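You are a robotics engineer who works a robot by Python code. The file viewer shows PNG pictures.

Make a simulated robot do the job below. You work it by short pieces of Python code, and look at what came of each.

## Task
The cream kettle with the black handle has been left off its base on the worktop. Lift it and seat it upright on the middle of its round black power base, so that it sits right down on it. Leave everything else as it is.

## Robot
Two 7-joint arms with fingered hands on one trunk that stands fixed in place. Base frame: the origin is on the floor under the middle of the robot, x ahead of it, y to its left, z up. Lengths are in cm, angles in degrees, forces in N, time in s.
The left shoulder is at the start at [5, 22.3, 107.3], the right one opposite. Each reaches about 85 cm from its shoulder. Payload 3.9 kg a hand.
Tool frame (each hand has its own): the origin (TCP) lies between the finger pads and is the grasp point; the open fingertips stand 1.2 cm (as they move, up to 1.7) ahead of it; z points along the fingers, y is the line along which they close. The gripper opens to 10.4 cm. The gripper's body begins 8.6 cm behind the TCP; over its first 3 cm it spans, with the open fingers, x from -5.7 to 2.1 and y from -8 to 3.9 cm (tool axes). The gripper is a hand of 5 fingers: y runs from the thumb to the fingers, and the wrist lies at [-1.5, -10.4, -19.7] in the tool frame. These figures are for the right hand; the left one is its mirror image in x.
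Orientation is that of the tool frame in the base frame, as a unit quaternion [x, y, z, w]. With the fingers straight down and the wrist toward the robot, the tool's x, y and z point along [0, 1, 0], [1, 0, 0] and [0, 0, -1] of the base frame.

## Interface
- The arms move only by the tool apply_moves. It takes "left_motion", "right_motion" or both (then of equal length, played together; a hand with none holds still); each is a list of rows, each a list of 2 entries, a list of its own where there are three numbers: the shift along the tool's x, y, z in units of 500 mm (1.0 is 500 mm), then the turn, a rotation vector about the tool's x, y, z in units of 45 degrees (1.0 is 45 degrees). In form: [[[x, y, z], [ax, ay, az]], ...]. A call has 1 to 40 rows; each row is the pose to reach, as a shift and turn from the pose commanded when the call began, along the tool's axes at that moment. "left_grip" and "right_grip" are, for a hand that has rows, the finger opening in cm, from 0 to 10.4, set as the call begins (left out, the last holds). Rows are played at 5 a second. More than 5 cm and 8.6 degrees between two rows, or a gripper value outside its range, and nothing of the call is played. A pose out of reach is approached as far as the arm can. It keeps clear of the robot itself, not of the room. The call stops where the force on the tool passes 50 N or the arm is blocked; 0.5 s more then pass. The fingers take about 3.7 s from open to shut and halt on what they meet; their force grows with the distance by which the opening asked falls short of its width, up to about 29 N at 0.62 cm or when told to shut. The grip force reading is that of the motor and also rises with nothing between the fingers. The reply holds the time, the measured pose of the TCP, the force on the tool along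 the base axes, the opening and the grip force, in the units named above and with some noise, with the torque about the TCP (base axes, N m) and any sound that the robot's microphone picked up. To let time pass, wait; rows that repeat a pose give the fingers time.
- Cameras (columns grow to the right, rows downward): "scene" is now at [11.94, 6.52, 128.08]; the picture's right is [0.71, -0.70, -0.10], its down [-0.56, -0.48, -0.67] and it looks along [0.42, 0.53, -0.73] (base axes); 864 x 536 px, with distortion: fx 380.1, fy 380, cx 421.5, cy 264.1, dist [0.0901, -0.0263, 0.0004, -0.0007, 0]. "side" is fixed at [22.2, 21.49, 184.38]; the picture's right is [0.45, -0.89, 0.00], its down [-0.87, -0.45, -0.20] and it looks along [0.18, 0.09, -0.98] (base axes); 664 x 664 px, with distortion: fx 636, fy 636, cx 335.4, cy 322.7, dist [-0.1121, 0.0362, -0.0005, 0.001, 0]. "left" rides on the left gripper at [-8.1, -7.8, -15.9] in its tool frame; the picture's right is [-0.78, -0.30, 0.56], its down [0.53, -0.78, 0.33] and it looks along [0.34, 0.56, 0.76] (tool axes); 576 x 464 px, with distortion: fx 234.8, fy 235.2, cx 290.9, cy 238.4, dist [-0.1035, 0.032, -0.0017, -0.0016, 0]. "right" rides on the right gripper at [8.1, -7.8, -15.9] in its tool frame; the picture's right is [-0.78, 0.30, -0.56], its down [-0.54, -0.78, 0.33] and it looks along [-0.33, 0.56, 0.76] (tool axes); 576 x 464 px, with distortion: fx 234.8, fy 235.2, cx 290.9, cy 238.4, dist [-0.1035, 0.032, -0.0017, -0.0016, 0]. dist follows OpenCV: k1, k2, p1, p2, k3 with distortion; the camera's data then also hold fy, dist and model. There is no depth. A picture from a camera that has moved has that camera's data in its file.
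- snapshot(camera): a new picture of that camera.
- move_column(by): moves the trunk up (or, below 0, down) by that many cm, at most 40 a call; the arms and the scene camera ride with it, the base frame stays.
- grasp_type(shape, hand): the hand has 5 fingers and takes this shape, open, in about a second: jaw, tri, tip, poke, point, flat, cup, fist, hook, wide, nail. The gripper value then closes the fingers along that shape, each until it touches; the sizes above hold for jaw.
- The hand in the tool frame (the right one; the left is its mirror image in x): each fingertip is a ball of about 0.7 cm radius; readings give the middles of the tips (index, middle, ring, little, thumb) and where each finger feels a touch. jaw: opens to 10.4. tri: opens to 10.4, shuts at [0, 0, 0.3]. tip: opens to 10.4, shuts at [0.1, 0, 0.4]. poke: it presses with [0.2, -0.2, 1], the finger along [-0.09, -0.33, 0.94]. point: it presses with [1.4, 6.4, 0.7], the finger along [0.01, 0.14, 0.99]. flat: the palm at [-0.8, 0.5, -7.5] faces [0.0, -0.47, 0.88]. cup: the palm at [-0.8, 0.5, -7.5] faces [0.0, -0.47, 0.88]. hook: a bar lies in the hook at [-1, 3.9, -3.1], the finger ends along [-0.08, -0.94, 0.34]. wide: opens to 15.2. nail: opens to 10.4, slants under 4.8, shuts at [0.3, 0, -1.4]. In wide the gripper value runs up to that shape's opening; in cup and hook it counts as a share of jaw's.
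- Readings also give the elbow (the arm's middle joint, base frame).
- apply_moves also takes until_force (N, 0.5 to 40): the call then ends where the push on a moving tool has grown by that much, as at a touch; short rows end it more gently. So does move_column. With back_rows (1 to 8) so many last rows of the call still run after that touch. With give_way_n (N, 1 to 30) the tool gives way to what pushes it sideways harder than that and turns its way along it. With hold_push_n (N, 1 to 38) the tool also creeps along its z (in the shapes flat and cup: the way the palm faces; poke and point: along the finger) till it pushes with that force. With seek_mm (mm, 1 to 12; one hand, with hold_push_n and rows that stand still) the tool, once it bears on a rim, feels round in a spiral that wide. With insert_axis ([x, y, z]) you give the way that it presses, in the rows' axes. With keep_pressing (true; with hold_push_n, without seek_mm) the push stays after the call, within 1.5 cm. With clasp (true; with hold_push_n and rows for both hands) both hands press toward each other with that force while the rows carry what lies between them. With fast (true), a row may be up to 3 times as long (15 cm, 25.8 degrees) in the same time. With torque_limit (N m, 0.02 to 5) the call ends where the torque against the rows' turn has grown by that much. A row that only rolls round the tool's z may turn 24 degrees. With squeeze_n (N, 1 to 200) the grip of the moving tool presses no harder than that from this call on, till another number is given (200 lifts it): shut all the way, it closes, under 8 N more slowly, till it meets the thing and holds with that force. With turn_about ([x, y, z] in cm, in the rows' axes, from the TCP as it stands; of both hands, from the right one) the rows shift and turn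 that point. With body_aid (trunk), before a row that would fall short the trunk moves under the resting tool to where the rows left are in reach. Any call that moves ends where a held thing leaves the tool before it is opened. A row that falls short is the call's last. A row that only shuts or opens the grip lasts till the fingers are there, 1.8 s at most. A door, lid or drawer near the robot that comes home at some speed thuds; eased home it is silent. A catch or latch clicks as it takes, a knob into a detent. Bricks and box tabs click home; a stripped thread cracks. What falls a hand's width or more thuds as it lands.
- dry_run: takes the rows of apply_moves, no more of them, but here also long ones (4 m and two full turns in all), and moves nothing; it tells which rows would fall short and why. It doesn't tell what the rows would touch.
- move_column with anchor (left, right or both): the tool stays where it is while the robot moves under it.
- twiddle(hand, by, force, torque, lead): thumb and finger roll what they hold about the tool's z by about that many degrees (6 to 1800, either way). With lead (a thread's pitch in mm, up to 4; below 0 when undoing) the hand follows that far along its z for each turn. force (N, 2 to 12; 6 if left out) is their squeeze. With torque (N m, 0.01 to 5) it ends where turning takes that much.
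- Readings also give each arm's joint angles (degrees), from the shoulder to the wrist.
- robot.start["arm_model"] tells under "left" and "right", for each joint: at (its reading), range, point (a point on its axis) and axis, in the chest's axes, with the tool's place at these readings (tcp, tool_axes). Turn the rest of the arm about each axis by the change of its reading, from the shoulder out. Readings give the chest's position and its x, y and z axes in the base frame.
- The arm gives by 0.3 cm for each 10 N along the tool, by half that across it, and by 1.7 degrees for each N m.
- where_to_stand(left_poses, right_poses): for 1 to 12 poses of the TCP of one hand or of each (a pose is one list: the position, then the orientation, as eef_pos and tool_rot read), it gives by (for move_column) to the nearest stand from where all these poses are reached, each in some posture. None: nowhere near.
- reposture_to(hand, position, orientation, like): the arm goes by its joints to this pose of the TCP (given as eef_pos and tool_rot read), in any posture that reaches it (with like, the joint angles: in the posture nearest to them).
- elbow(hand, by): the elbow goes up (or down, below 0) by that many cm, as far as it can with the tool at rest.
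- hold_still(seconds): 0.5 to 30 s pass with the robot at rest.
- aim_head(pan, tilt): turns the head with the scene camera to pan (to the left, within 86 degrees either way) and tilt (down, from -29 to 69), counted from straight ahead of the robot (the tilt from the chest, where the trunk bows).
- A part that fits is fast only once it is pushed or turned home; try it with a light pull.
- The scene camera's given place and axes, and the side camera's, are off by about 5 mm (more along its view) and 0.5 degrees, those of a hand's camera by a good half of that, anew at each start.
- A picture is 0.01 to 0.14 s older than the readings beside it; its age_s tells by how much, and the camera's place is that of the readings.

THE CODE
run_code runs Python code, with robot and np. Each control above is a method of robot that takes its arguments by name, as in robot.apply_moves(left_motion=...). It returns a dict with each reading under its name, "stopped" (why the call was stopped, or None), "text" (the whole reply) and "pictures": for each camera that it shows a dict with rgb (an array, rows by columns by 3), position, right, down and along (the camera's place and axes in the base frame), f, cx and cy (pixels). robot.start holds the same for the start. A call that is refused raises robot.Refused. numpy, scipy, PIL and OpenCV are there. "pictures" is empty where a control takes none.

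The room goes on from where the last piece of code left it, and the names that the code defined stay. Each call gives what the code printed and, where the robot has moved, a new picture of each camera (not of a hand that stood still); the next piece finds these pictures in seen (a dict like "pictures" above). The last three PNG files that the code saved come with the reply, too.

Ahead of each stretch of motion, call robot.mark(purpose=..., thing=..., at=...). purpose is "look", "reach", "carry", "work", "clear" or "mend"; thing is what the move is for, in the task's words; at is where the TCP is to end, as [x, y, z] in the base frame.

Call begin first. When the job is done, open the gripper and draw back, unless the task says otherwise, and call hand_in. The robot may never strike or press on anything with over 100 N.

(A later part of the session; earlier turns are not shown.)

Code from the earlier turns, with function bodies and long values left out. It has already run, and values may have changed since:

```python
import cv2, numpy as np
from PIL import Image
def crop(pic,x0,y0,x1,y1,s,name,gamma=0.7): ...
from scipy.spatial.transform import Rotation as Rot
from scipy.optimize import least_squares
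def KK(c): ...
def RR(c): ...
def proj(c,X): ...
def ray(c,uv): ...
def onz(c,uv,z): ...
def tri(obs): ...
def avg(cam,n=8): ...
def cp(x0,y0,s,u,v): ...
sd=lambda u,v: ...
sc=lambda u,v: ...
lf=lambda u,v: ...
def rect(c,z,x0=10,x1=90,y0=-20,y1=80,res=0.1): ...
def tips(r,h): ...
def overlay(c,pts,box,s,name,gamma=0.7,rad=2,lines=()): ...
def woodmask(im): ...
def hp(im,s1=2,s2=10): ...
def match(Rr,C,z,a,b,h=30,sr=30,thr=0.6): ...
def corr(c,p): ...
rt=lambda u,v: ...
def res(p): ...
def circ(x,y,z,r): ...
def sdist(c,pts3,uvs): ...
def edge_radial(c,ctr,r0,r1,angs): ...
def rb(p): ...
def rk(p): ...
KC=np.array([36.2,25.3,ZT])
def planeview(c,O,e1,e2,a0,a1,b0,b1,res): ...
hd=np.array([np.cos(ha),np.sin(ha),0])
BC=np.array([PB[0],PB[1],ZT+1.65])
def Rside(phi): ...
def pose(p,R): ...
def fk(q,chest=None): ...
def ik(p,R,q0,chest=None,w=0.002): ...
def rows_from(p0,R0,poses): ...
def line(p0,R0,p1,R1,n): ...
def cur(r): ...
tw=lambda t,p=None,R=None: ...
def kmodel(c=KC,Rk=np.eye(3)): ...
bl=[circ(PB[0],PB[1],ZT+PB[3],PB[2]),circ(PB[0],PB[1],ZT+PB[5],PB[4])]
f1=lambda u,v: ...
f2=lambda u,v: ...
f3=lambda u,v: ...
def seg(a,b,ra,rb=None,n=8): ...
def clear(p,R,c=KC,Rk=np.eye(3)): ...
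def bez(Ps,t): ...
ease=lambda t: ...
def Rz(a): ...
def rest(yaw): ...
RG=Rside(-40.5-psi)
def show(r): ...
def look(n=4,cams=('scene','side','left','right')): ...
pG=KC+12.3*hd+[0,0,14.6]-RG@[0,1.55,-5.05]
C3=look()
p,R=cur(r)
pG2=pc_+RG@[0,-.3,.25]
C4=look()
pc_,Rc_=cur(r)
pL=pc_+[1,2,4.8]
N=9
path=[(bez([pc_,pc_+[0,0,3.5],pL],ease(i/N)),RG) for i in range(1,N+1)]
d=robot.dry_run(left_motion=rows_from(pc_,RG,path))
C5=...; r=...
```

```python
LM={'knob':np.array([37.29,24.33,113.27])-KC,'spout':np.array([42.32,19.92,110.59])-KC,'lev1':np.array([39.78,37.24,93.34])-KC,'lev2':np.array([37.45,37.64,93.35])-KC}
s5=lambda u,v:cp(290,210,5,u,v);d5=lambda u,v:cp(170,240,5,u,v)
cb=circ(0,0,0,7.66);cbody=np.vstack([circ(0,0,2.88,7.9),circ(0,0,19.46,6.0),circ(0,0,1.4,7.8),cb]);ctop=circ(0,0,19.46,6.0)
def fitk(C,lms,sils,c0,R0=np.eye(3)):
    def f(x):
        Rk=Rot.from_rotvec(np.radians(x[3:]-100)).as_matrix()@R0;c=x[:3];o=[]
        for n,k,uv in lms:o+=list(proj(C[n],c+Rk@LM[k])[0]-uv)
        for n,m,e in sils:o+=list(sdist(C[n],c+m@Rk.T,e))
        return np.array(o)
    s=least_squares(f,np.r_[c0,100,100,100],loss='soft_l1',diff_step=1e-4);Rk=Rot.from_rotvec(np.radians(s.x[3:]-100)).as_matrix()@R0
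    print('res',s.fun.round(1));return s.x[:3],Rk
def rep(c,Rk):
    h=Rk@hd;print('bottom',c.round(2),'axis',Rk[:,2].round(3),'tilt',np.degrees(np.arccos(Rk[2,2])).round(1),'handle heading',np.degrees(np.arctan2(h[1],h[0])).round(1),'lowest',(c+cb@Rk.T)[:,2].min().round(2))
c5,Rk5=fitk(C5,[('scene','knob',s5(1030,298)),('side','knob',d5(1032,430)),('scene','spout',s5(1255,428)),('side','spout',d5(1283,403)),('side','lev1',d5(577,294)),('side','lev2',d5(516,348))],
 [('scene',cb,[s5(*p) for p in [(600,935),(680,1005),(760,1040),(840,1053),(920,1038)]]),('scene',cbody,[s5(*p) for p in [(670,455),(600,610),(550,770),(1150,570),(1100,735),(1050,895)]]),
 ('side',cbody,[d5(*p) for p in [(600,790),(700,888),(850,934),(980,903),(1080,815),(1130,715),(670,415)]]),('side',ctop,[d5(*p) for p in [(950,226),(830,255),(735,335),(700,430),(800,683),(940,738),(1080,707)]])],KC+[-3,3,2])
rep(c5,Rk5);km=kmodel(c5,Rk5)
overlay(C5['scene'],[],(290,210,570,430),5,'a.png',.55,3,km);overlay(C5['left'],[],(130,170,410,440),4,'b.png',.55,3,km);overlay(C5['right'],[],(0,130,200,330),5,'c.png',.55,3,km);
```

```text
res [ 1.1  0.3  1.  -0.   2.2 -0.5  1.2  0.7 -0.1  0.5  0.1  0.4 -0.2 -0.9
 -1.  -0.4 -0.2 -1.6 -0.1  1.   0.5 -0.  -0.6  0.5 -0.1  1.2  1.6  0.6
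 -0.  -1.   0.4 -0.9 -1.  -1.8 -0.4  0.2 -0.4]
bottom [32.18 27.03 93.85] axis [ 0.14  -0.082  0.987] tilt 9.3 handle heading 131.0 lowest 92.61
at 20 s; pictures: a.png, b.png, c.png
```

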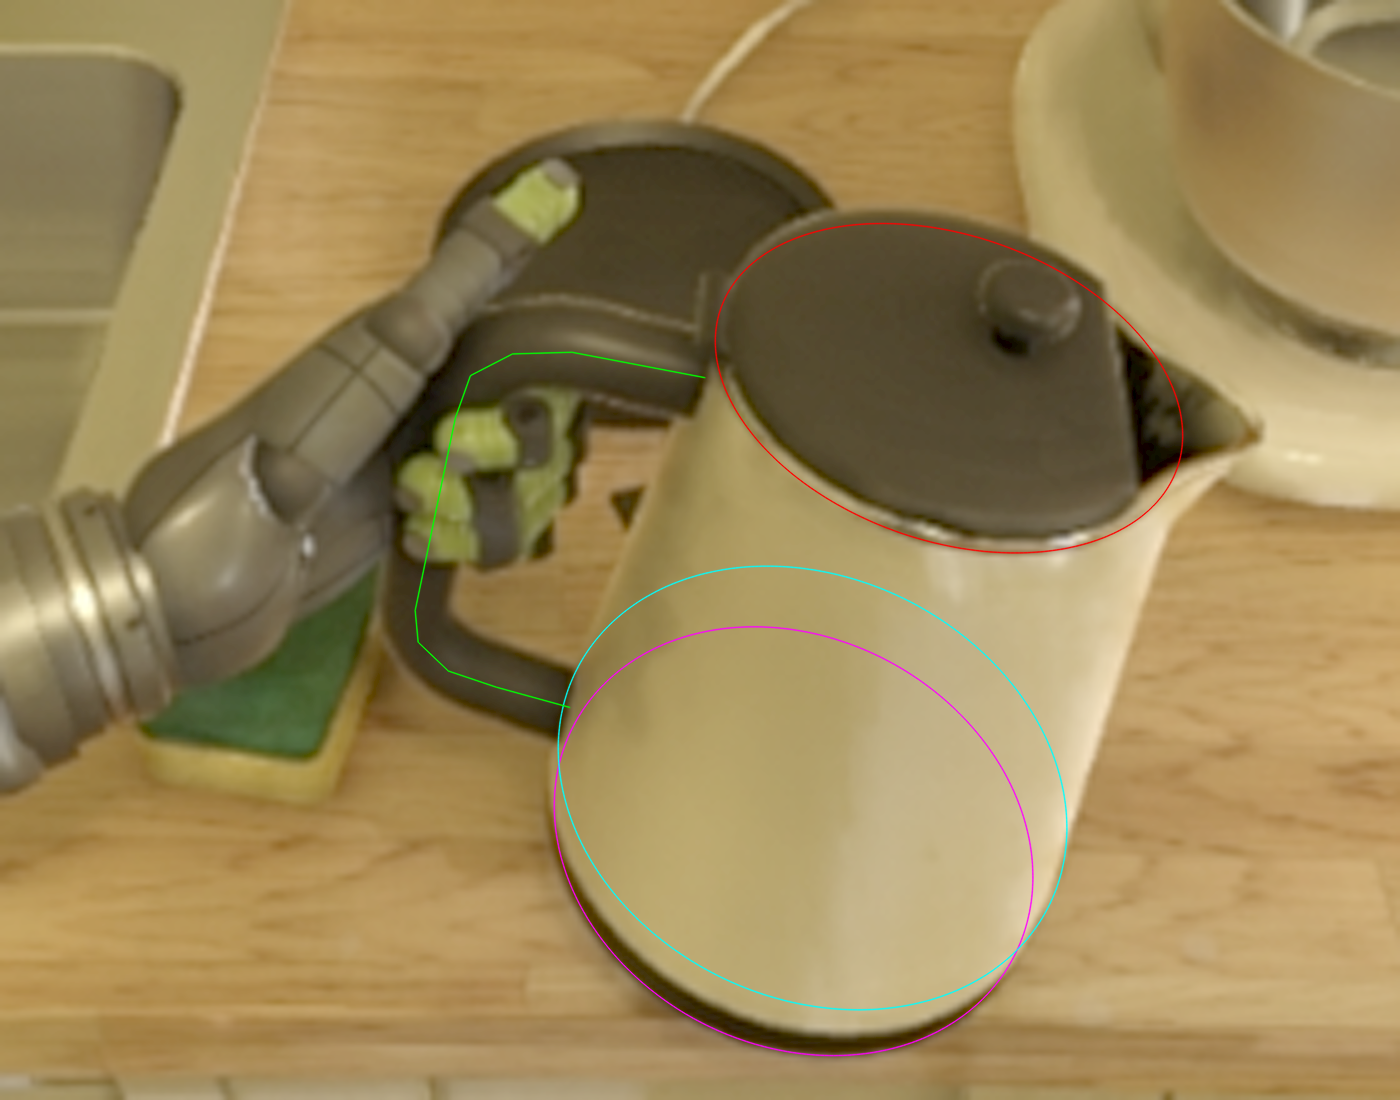

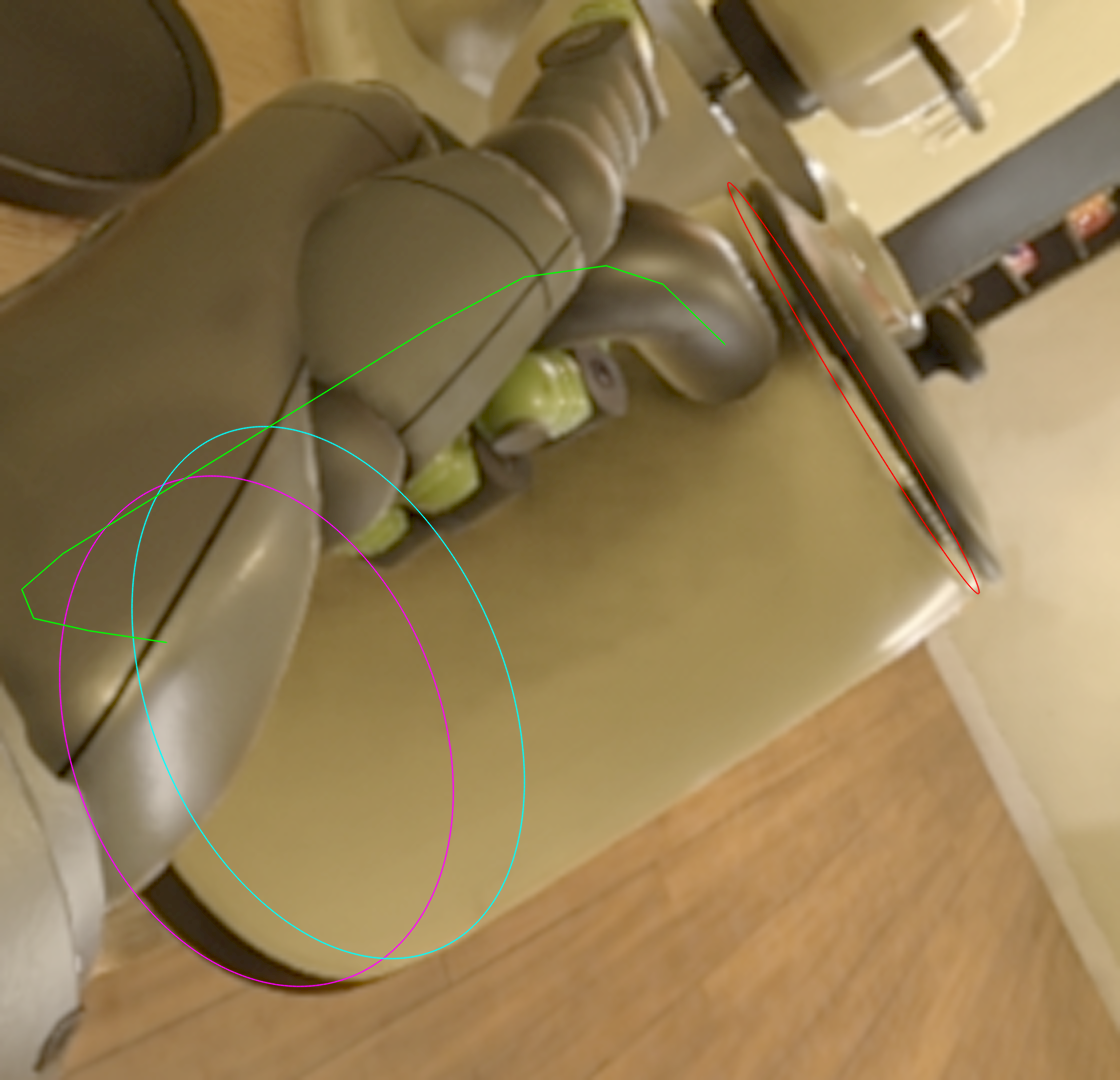

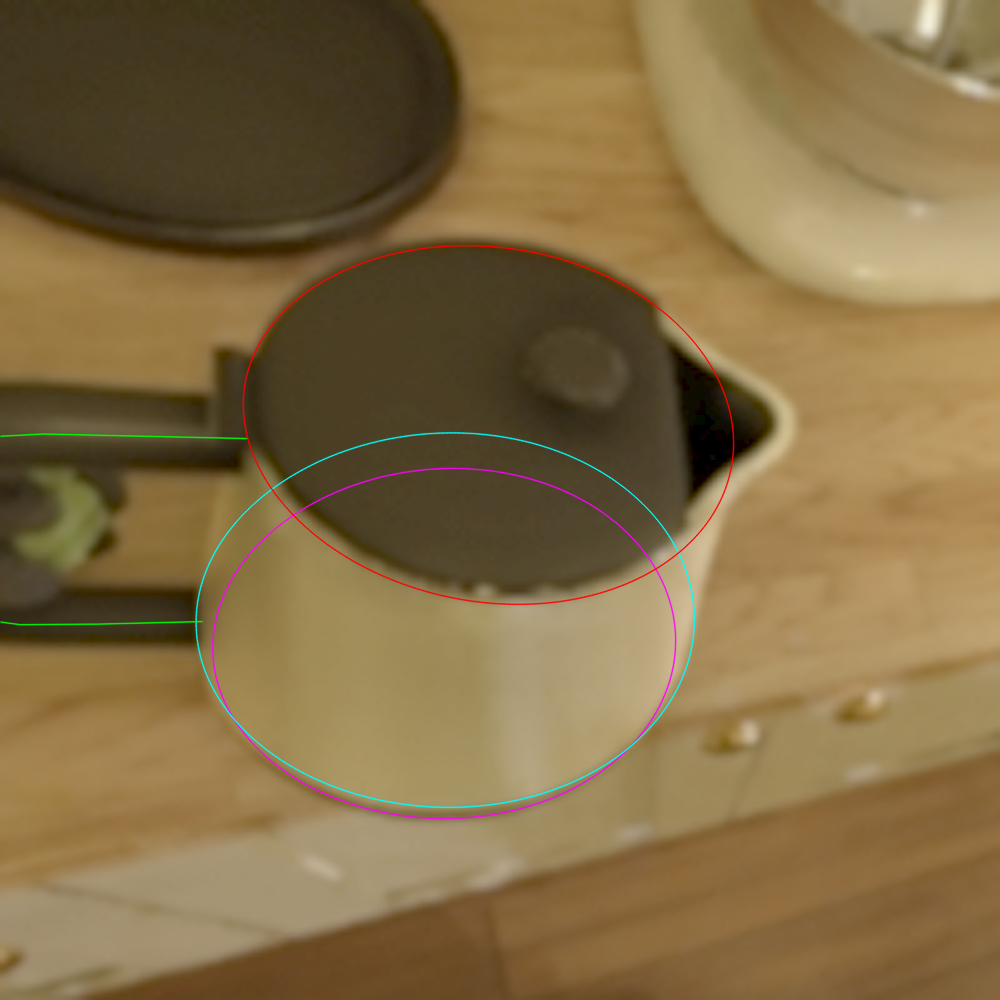

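```python
def level(Rk):
    a=np.cross(Rk[:,2],[0,0,1]);return Rot.from_rotvec(a/np.linalg.norm(a)*np.arccos(Rk[2,2])).as_matrix()
pc_,Rc_=cur(r);dR=Rz(24)@level(Rk5);rv=Rot.from_matrix(dR).as_rotvec();cH=BC+[0,0,2.8];N=24;path=[]
CH=(np.array(r['chest position']),np.array(r['chest axes']));q=np.array(r['left_joint angles'])
for i in range(1,N+1):
    u=ease(i/N);c=bez([c5,c5+[3,5,3.5],cH+[-2,-3,2],cH],u);D=Rot.from_rotvec(rv*ease(i/(N-3))).as_matrix()
    path.append((c+D@(pc_-c5),D@Rc_));q,e=ik(*path[-1],q,CH)
    if i%2==0: print(c.round(1),'low',(c+cb@(D@Rk5).T)[:,2].min().round(1),'gap',(np.linalg.norm((c-BC)[:2])-16.9).round(1),q.round(0),round(e,2),fk(q,CH)[2][5].round(0))
d=robot.dry_run(left_motion=rows_from(pc_,Rc_,path));print(d['text'])
if 'every row is in reach' in d['text']:
    robot.mark(purpose="carry",thing="cream kettle to its round black power base",at=[float(v) for v in path[-1][0]])
    r=robot.apply_moves(left_motion=rows_from(pc_,Rc_,path));show(r)
    C6=look(6);r6=r;p6,R6=cur(r);D=R6@Rc_.T;c6=p6+D@(c5-pc_);Rk6=D@Rk5;rep(c6,Rk6);km=kmodel(c6,Rk6)
    overlay(C6['scene'],[],(300,120,500,310),6,'a.png',.55,3,km+bl);overlay(C6['side'],[],(110,100,330,290),6,'b.png',.55,3,km+bl);overlay(C6['left'],[],(130,170,410,464),4,'c.png',.55,3,km+bl)
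```

```text
[32.4 27.3 94. ] low 92.8 gap 11.4 [  39.  107. -100.  140.   89.   56.   60.] 0.0 [ 10.  39. 109.]
[33.  28.3 94.6] low 93.4 gap 10.3 [  39.  108. -100.  140.   91.   57.   61.] 0.0 [ 10.  40. 109.]
[34.1 30.1 95.2] low 94.2 gap 8.2 [ 40. 109. -99. 138.  92.  57.  62.] 0.0 [ 10.  41. 109.]
[35.9 32.7 95.9] low 95.1 gap 5.0 [ 41. 109. -98. 136.  94.  58.  64.] 0.0 [ 11.  42. 110.]
[38.1 36.  96.4] low 95.7 gap 1.1 [ 43. 109. -96. 132.  97.  57.  66.] 0.0 [ 12.  44. 109.]
[40.6 39.6 96.7] low 96.2 gap -3.4 [ 44. 107. -95. 127.  99.  57.  69.] 0.0 [ 14.  46. 109.]
[43.1 43.2 96.7] low 96.4 gap -7.7 [ 45. 105. -94. 121. 102.  56.  71.] 0.0 [ 16.  48. 109.]
[45.2 46.2 96.5] low 96.4 gap -11.4 [ 46. 103. -93. 115. 103.  56.  73.] 0.0 [ 18.  50. 108.]
[46.8 48.5 96.2] low 96.1 gap -14.2 [ 47. 101. -92. 111. 105.  56.  74.] 0.0 [ 19.  51. 107.]
[47.8 49.8 95.8] low 95.8 gap -15.9 [ 47.  99. -92. 108. 105.  57.  75.] 0.0 [ 20.  52. 107.]
[48.2 50.5 95.6] low 95.6 gap -16.7 [ 47.  98. -92. 106. 105.  56.  76.] 0.0 [ 20.  53. 106.]
[48.3 50.7 95.4] low 95.4 gap -16.9 [ 47.  98. -92. 106. 105.  56.  76.] 0.0 [ 21.  53. 106.]
every row is in reach
left fingertips at the last pose, as now bent (base frame): [[37.2, 54.4, 111.0], [36.4, 54.8, 109.2], [36.7, 54.6, 107.5], [38.4, 54.8, 106.1], [40.5, 59.3, 114.8]]
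clock: 25.2
left_eef_pos: [42.43, 52.57, 111.03]
left_tool_rot: [0.185, 0.627, -0.173, 0.736]
left_wrist_force: [0.7, 0.0, -12.3]
left_wrist_torque: [0.18, 0.5, -0.02]
left_grip_width: 0.2
left_finger_force: 29.4
left_shape: hook
left_fingertips: [[-0.78, -0.96, -5.55], [1.02, -1.14, -6.63], [2.64, -1.37, -6.83], [4.27, -0.42, -5.67], [-3.97, 5.11, -4.41]]
left_touch: [[-0.93, 1.8, -5.36], [0.99, -0.68, -6.4], [2.85, 1.36, -6.17], [4.41, -0.33, -5.86], [-2.33, 0.51, -6.36]]
left_joint angles: [46.6, 98.3, -91.2, 106.4, 104.8, 55.4, 75.8]
left_elbow: [-1.18, 54.92, 127.85]
left joints allow a turn about the tool's z of: [360.0, -40.0]
chest position: [-2.78, 0.51, 125.8]
chest axes: [[1.0, 0.0, -0.0031], [0.0, 1.0, -0.0038], [0.0031, 0.0038, 1.0]] 
stopped: None
bottom [48.35 50.7  95.29] axis [0.005 0.004 1.   ] tilt 0.4 handle heading 155.1 lowest 95.24
at 25 s; pictures: scene, left, side, a.png, b.png, c.png
```

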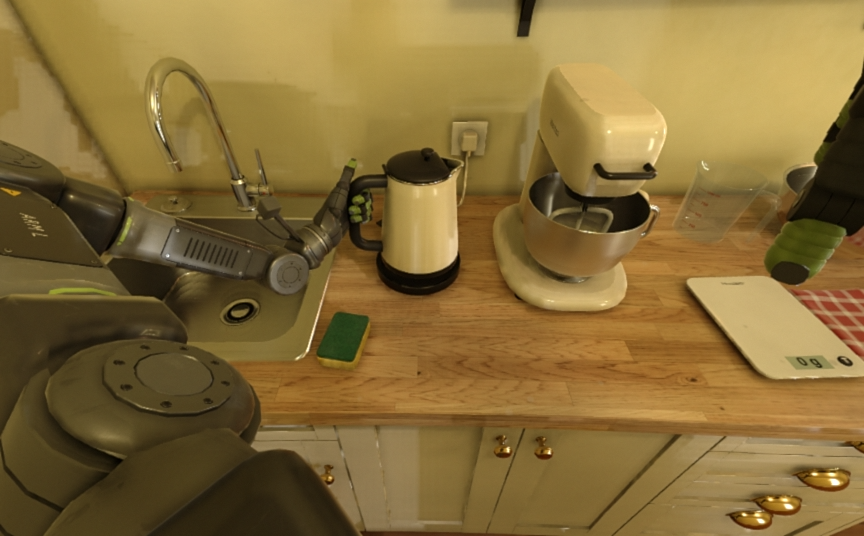

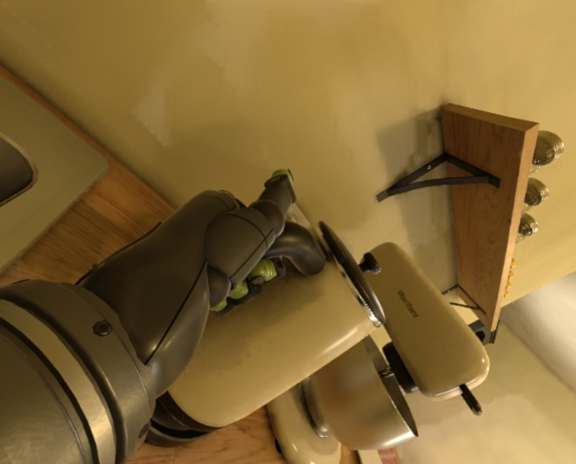

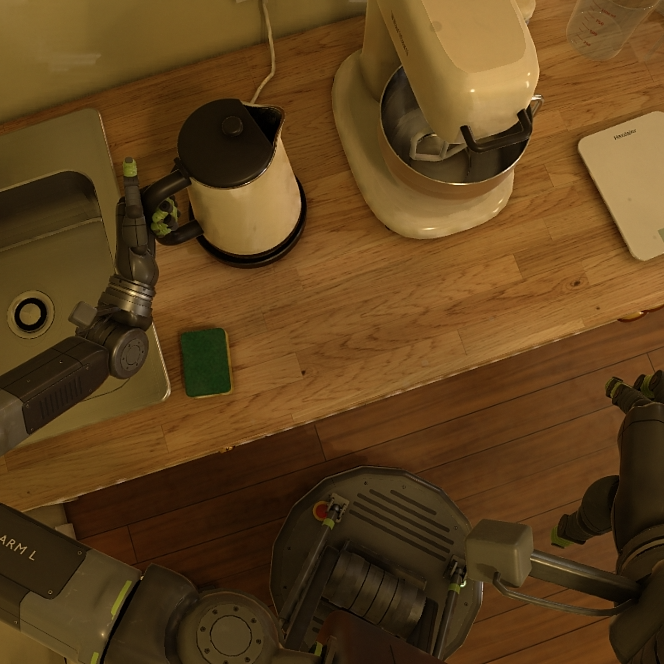

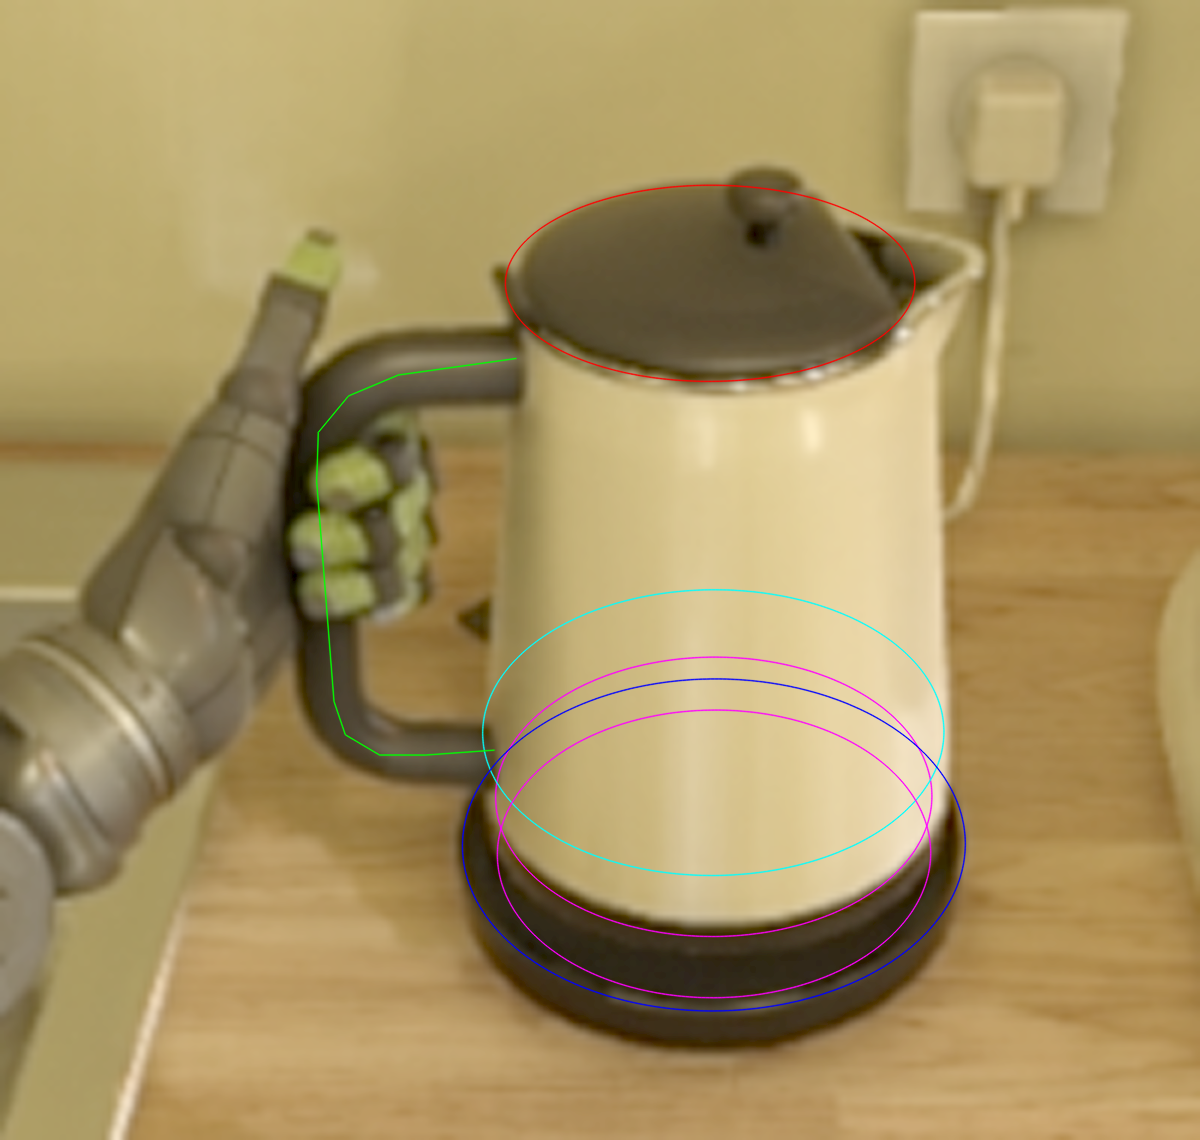

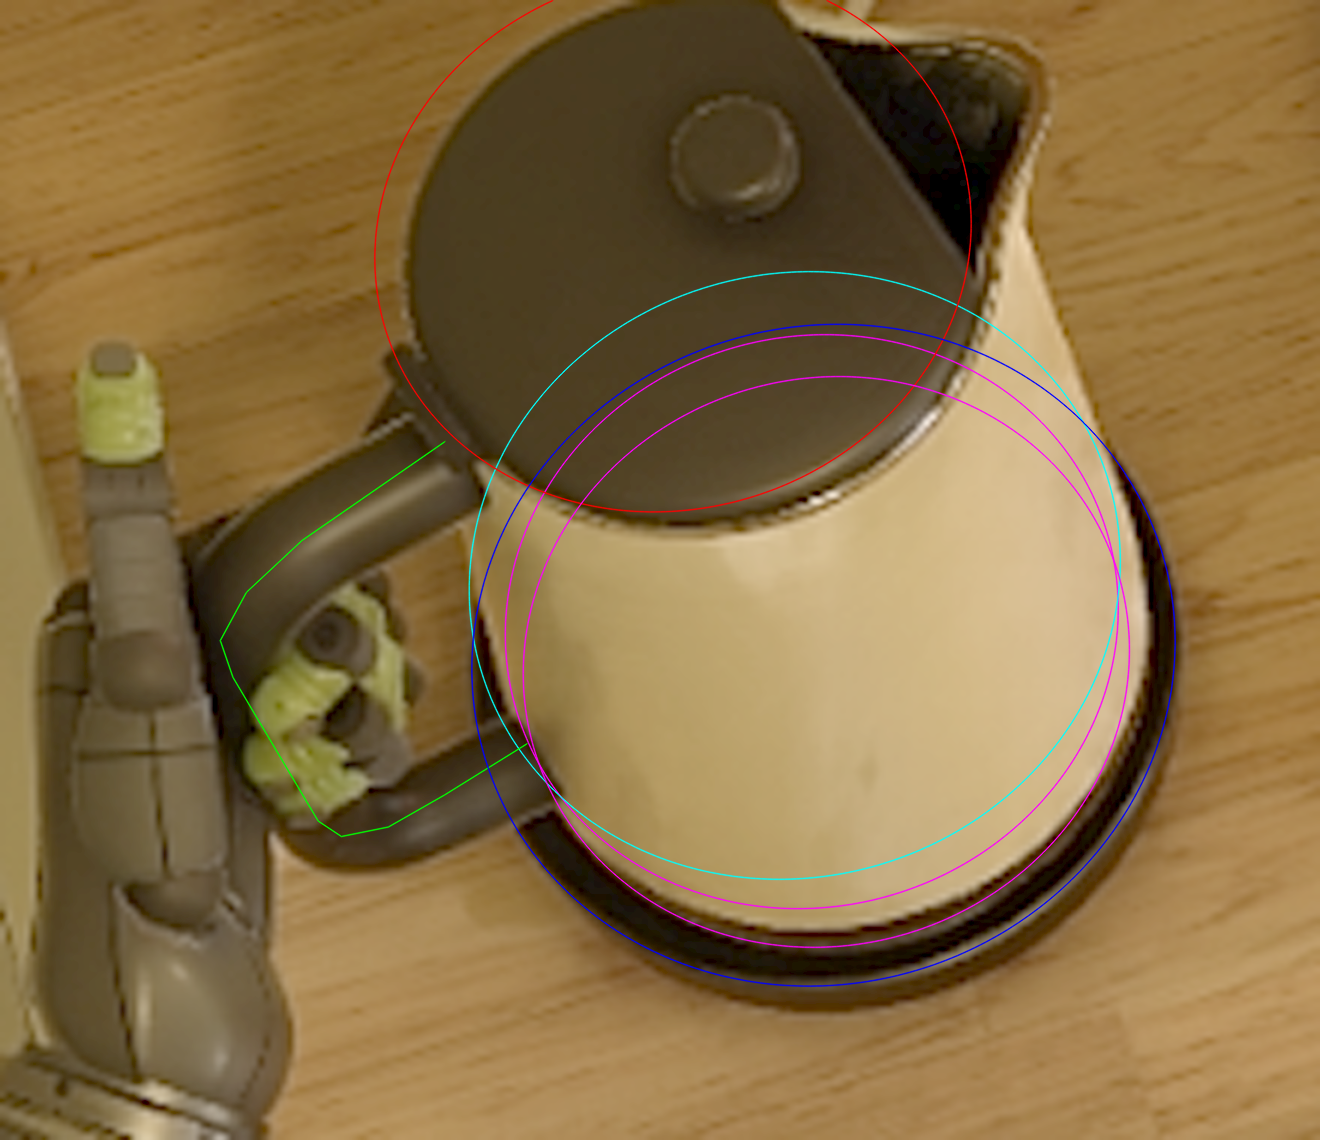

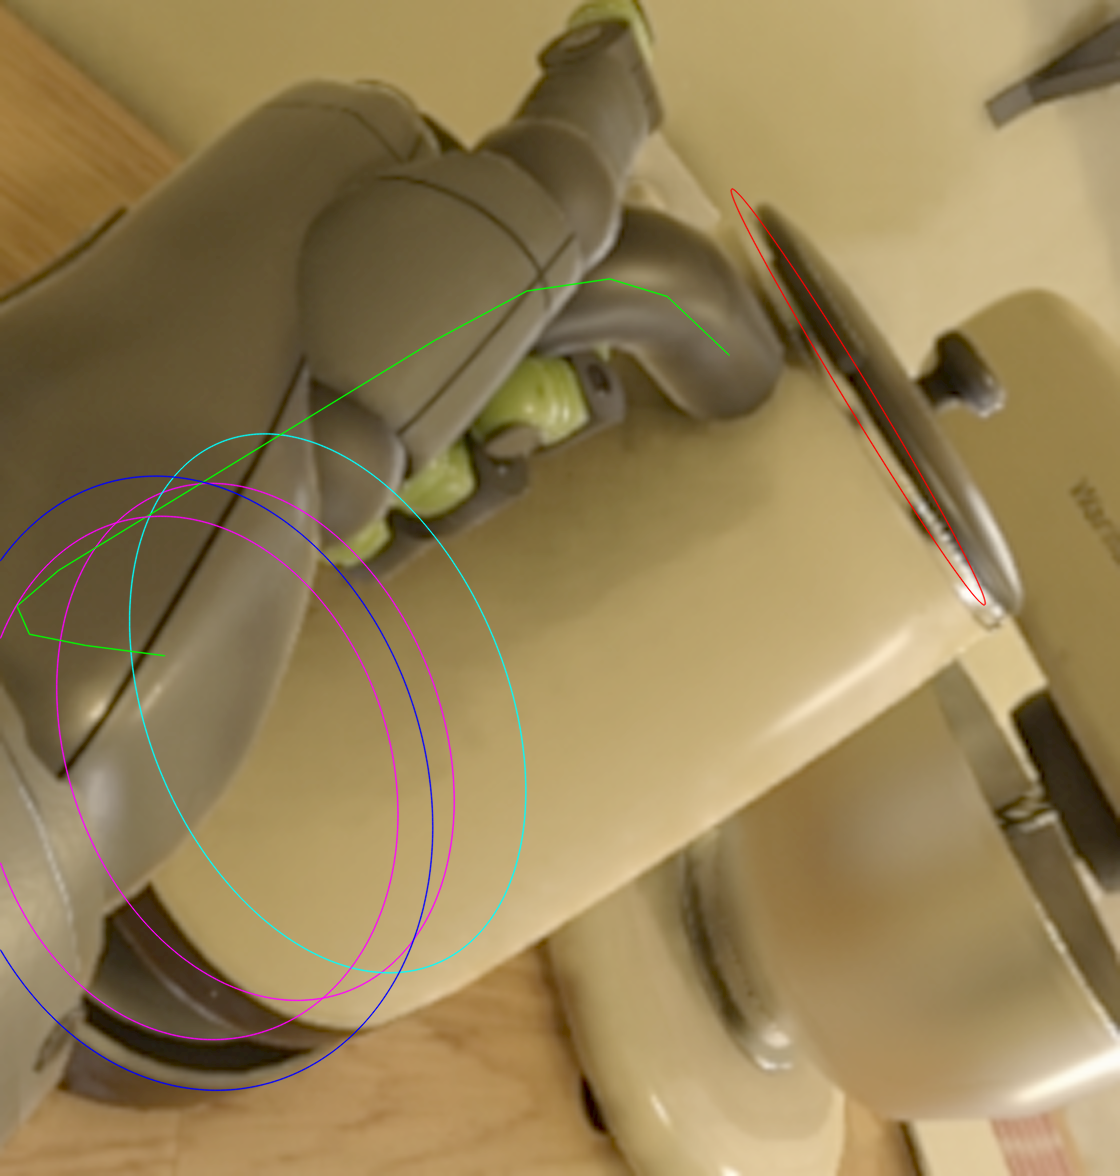

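```python
s6=lambda u,v:cp(300,120,6,u,v);d6=lambda u,v:cp(110,100,6,u,v);l6=lambda u,v:cp(130,170,4,u,v)
cband=circ(0,0,1.43,7.81);ccream=np.vstack([circ(0,0,2.88,7.9),circ(0,0,19.46,6.0),cband])
c6,Rk6=fitk(C6,[('scene','knob',s6(764,193)),('side','knob',d6(735,157)),('scene','spout',s6(978,255)),('side','spout',d6(1033,57))],
 [('scene',cb,[s6(*p) for p in [(560,905),(640,938),(720,946),(800,936),(880,900)]]),('scene',cband,[s6(*p) for p in [(560,882),(640,917),(720,927),(800,916),(880,880)]]),
 ('scene',cbody,[s6(*p) for p in [(508,450),(497,560),(487,690),(940,400),(946,560),(951,720)]]),('scene',ctop,[s6(*p) for p in [(600,372),(720,394),(820,382)]]),
 ('side',ccream,[d6(*p) for p in [(470,570),(500,690),(620,870),(720,920),(820,932),(930,912),(1040,845),(1120,740),(1148,620),(1125,490),(1060,320)]]),
 ('side',ctop,[d6(*p) for p in [(403,270),(440,140),(530,50),(620,5),(570,515),(690,537),(820,507),(920,435)]]),
 ('left',ccream,[l6(*p) for p in [(480,970),(600,902),(750,803),(900,700),(380,1022),(300,1020),(220,975),(170,918)]]),
 ('left',cb,[l6(*p) for p in [(140,958),(200,1012),(270,1043)]])],c6,Rk6)
rep(c6,Rk6);print(c6-BC);km=kmodel(c6,Rk6)
a=overlay(C6['scene'],[],(330,130,500,310),5,None,.5,3,km+bl);b=overlay(C6['side'],[],(140,95,320,275),5,None,.5,3,km+bl);Image.fromarray(np.hstack([a,b])).save('a.png')
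overlay(C6['left'],[],(130,170,410,464),4,'b.png',.5,3,km+bl);overlay(C6['right'],[],(0,0,150,200),6,'c.png',.5,3,km+bl);
```

```text
res [ 0.9 -0.4  0.1 -1.   1.2 -0.5  1.3 -0.6 -0.6 -1.  -1.3 -1.4 -1.5 -0.1
  0.3  0.4  0.1 -0.5 -0.5  0.3  0.8  1.2  0.6 -0.2 -0.4  0.2  0.2 -0.5
 -0.1  1.   1.3  1.4  1.5  1.1  1.1  0.9  0.2  1.6 -0.7  0.3  0.3  0.8
 -0.5  0.   0.3  0.3 -2.3  0.1  0.2 -0.5 -0.8 -0.8 -0.6 -0.8  0.5  0.4
  0.9]
bottom [47.93 49.86 95.27] axis [0.013 0.011 1.   ] tilt 1.0 handle heading 151.1 lowest 95.14
[-0.41577174 -0.84987094  2.63141963]
at 25 s; pictures: a.png, b.png, c.png
```

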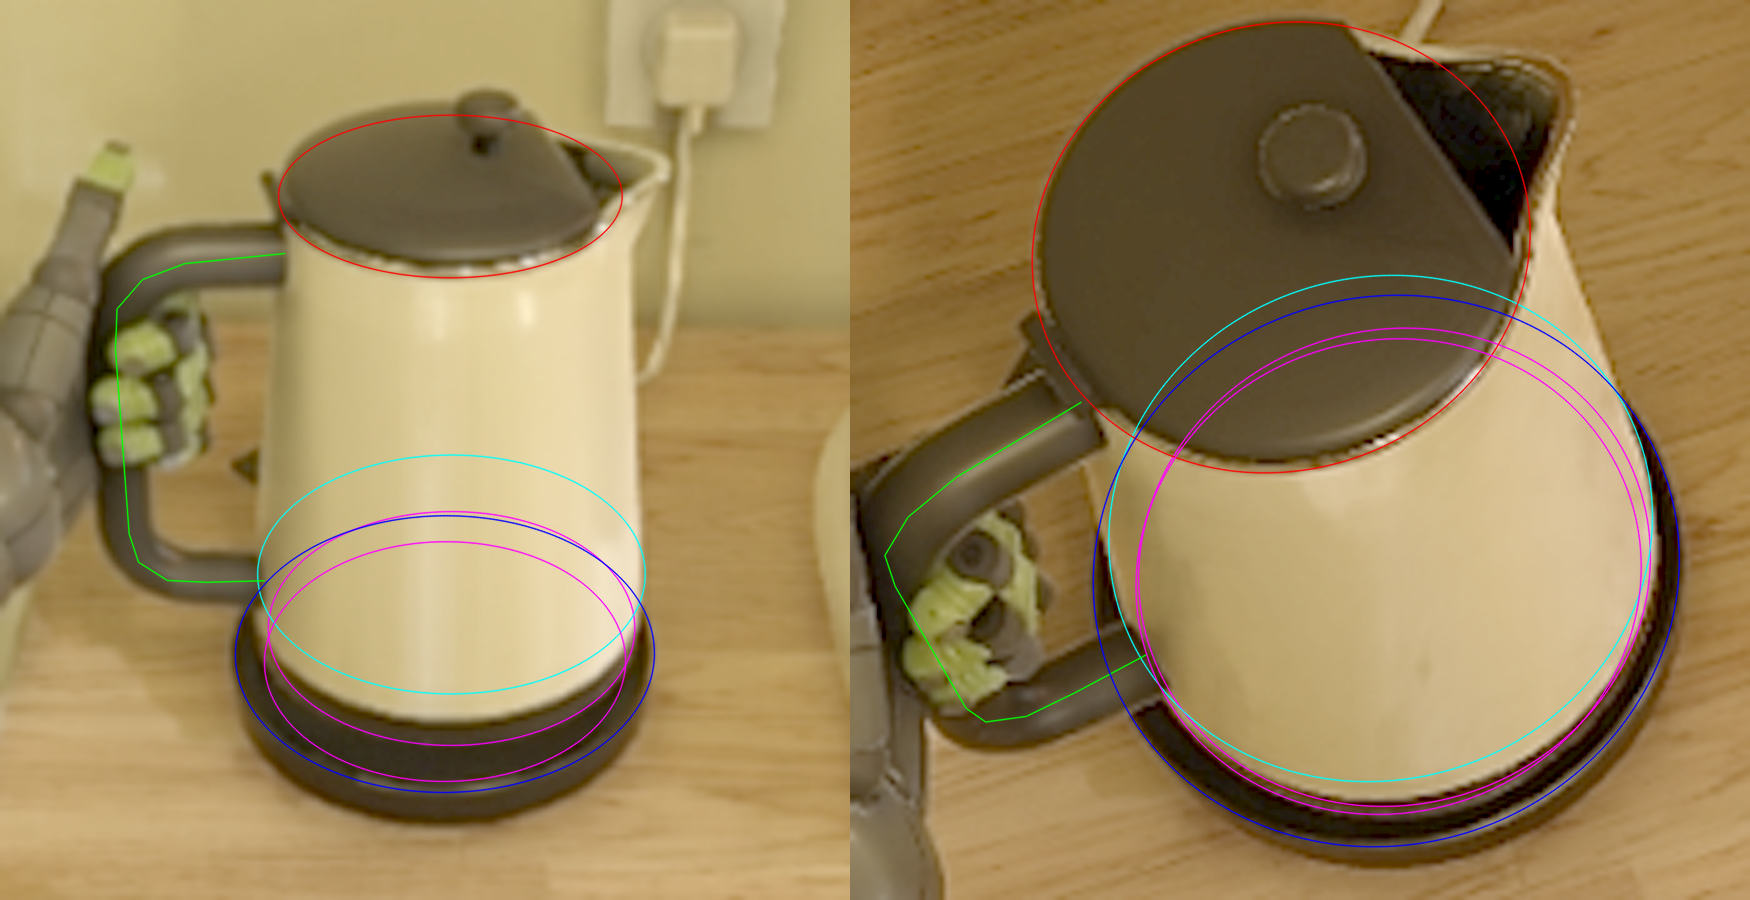

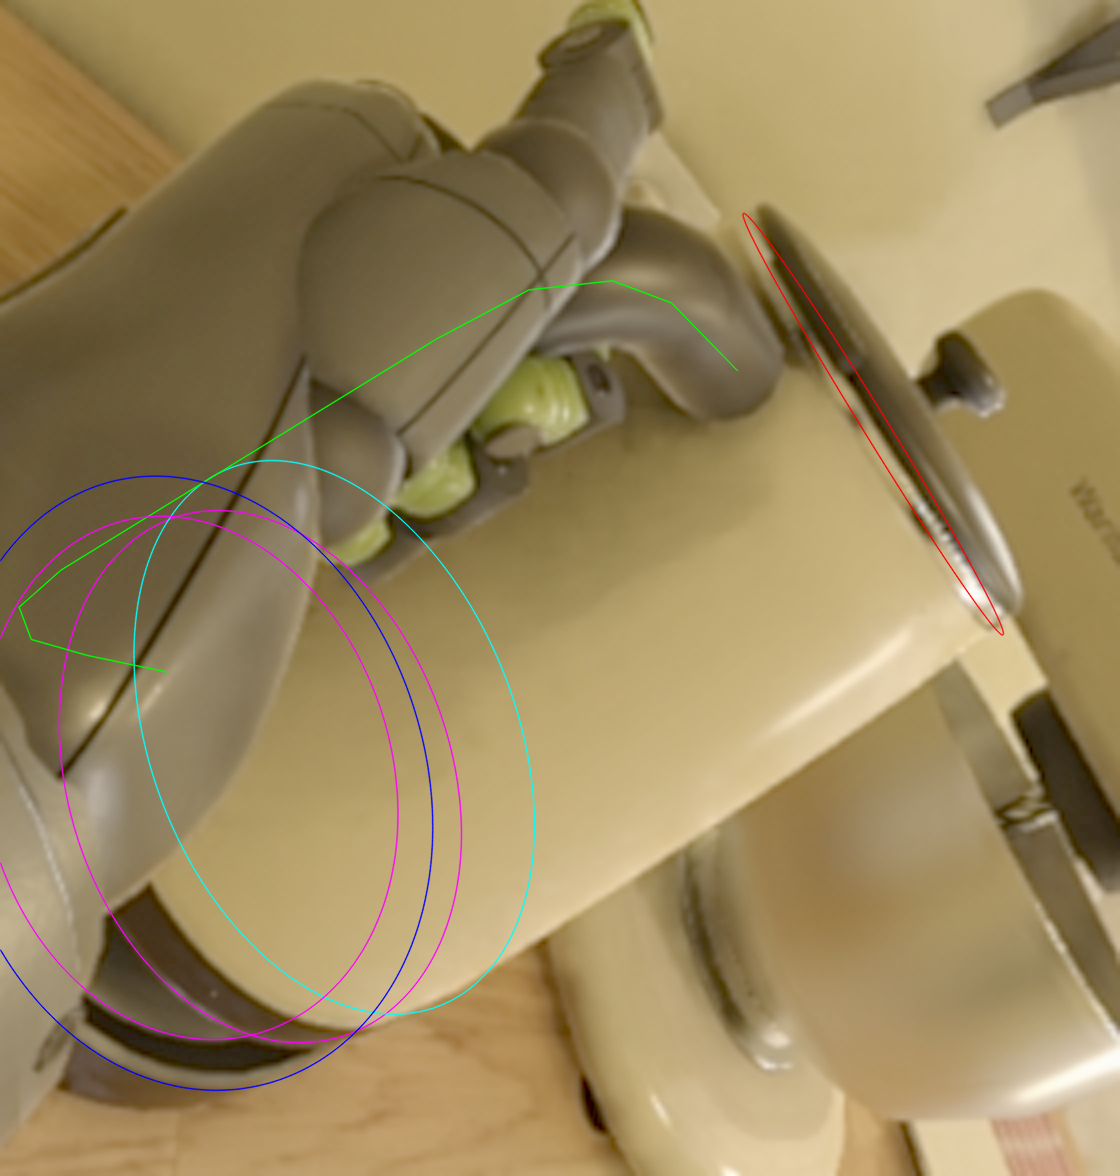

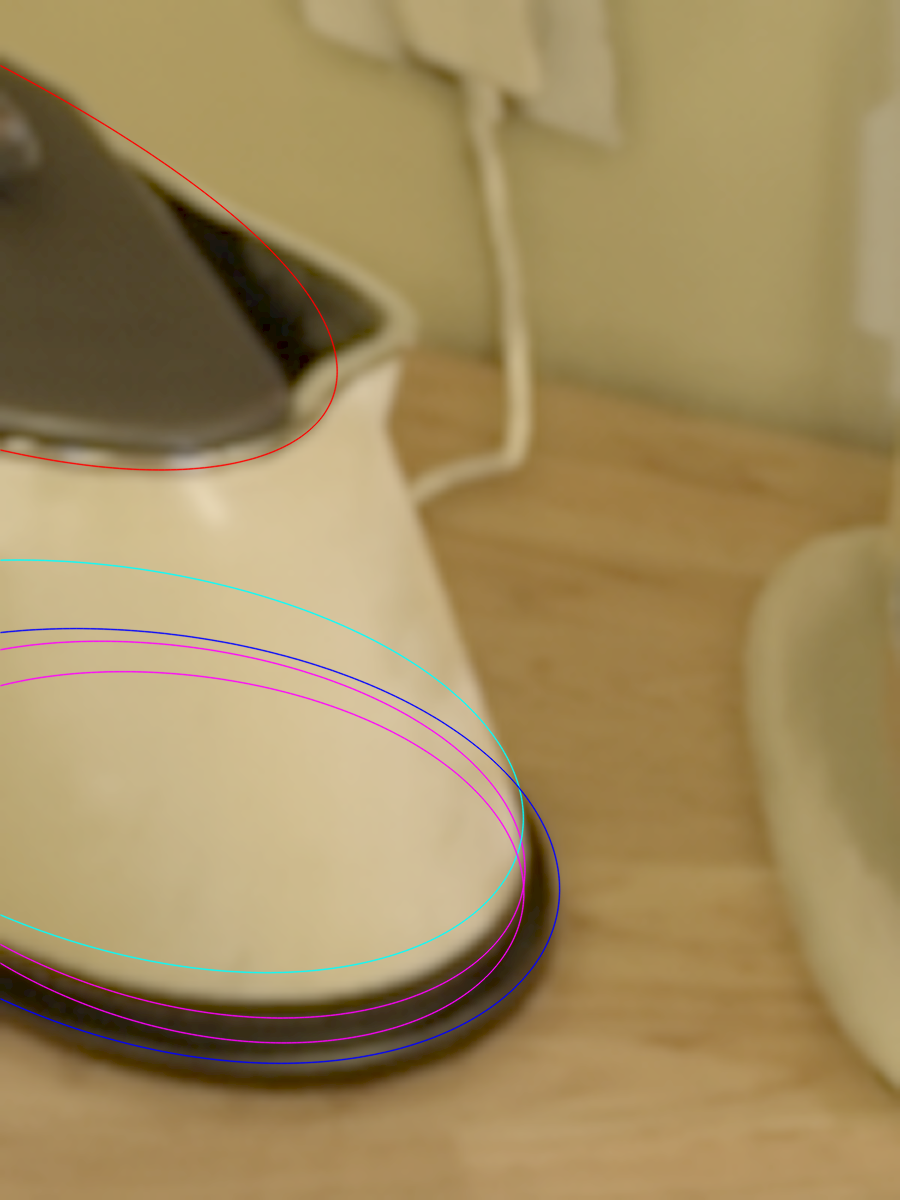

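```python
pc_,Rc_=cur(r6);rv=Rot.from_matrix(level(Rk6)).as_rotvec();off=(BC-c6)*[1,1,0]
dzs=[.05,.2,.45,.75,1.05,1.35,1.6,1.85,2.05,2.25,2.4,2.55,2.7,2.85,3.0,3.15,3.3,3.45];path=[]
for i,dz in enumerate(dzs):
    u=ease((i+1)/6);D=Rot.from_rotvec(rv*u).as_matrix();path.append((c6+off*u-[0,0,dz]+D@(pc_-c6),D@Rc_))
robot.mark(purpose="carry",thing="cream kettle onto the middle of its power base",at=[float(v) for v in path[12][0]])
r=robot.apply_moves(left_motion=rows_from(pc_,Rc_,path),until_force=8);show(r)
C7=look(6);r7=r;p7,R7=cur(r);D=R7@Rc_.T;c7=p7+D@(c6-pc_);Rk7=D@Rk6;rep(c7,Rk7);RkS=Rz(151-139.5);km=kmodel(BC,RkS)
overlay(C7['scene'],[],(330,130,500,310),7,'a.png',.5,3,km+bl[:1]);overlay(C7['side'],[],(140,95,320,275),7,'b.png',.5,3,km+bl[:1])
overlay(C7['left'],[],(130,170,410,464),4,'c.png',.5,3,km+bl[:1]);
```

```text
clock: 29.2
left_eef_pos: [42.61, 53.26, 108.43]
left_tool_rot: [0.192, 0.623, -0.167, 0.74]
left_wrist_force: [0.5, -1.4, -5.8]
left_wrist_torque: [0.29, 0.52, 0.02]
left_grip_width: 0.16
left_finger_force: 29.4
left_shape: hook
left_fingertips: [[-0.72, -1.06, -5.62], [1.0, -1.07, -6.63], [2.73, -1.3, -6.89], [4.28, -0.54, -5.56], [-4.75, 4.93, -4.21]]
left_touch: [[-1.01, 1.62, -5.55], [1.07, -0.73, -6.36], [2.8, 1.3, -6.16], [4.27, -0.29, -5.86], [-2.35, 0.44, -6.34]]
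left_joint angles: [44.6, 93.9, -93.0, 100.6, 102.4, 59.8, 78.0]
left_elbow: [0.88, 55.18, 125.76]
left joints allow a turn about the tool's z of: [300.0, -50.0]
chest position: [-2.98, 0.44, 125.81]
chest axes: [[1.0, -0.0001, -0.0025], [0.0, 1.0, -0.0031], [0.0025, 0.0031, 1.0]]
stopped in row 17 (left hand): the force on the tool changed by as much as was asked; the commanded pose now lies on the row's line, as far along as the tool got 
stopped: stopped in row 17 (left hand): the force on the tool changed by as much as was asked; the commanded pose now lies on the row's line, as far along as the tool got
bottom [48.35 50.78 92.72] axis [-0.003 -0.003  1.   ] tilt 0.3 handle heading 151.1 lowest 92.69
at 29 s; pictures: scene, left, side, a.png, b.png, c.png
```

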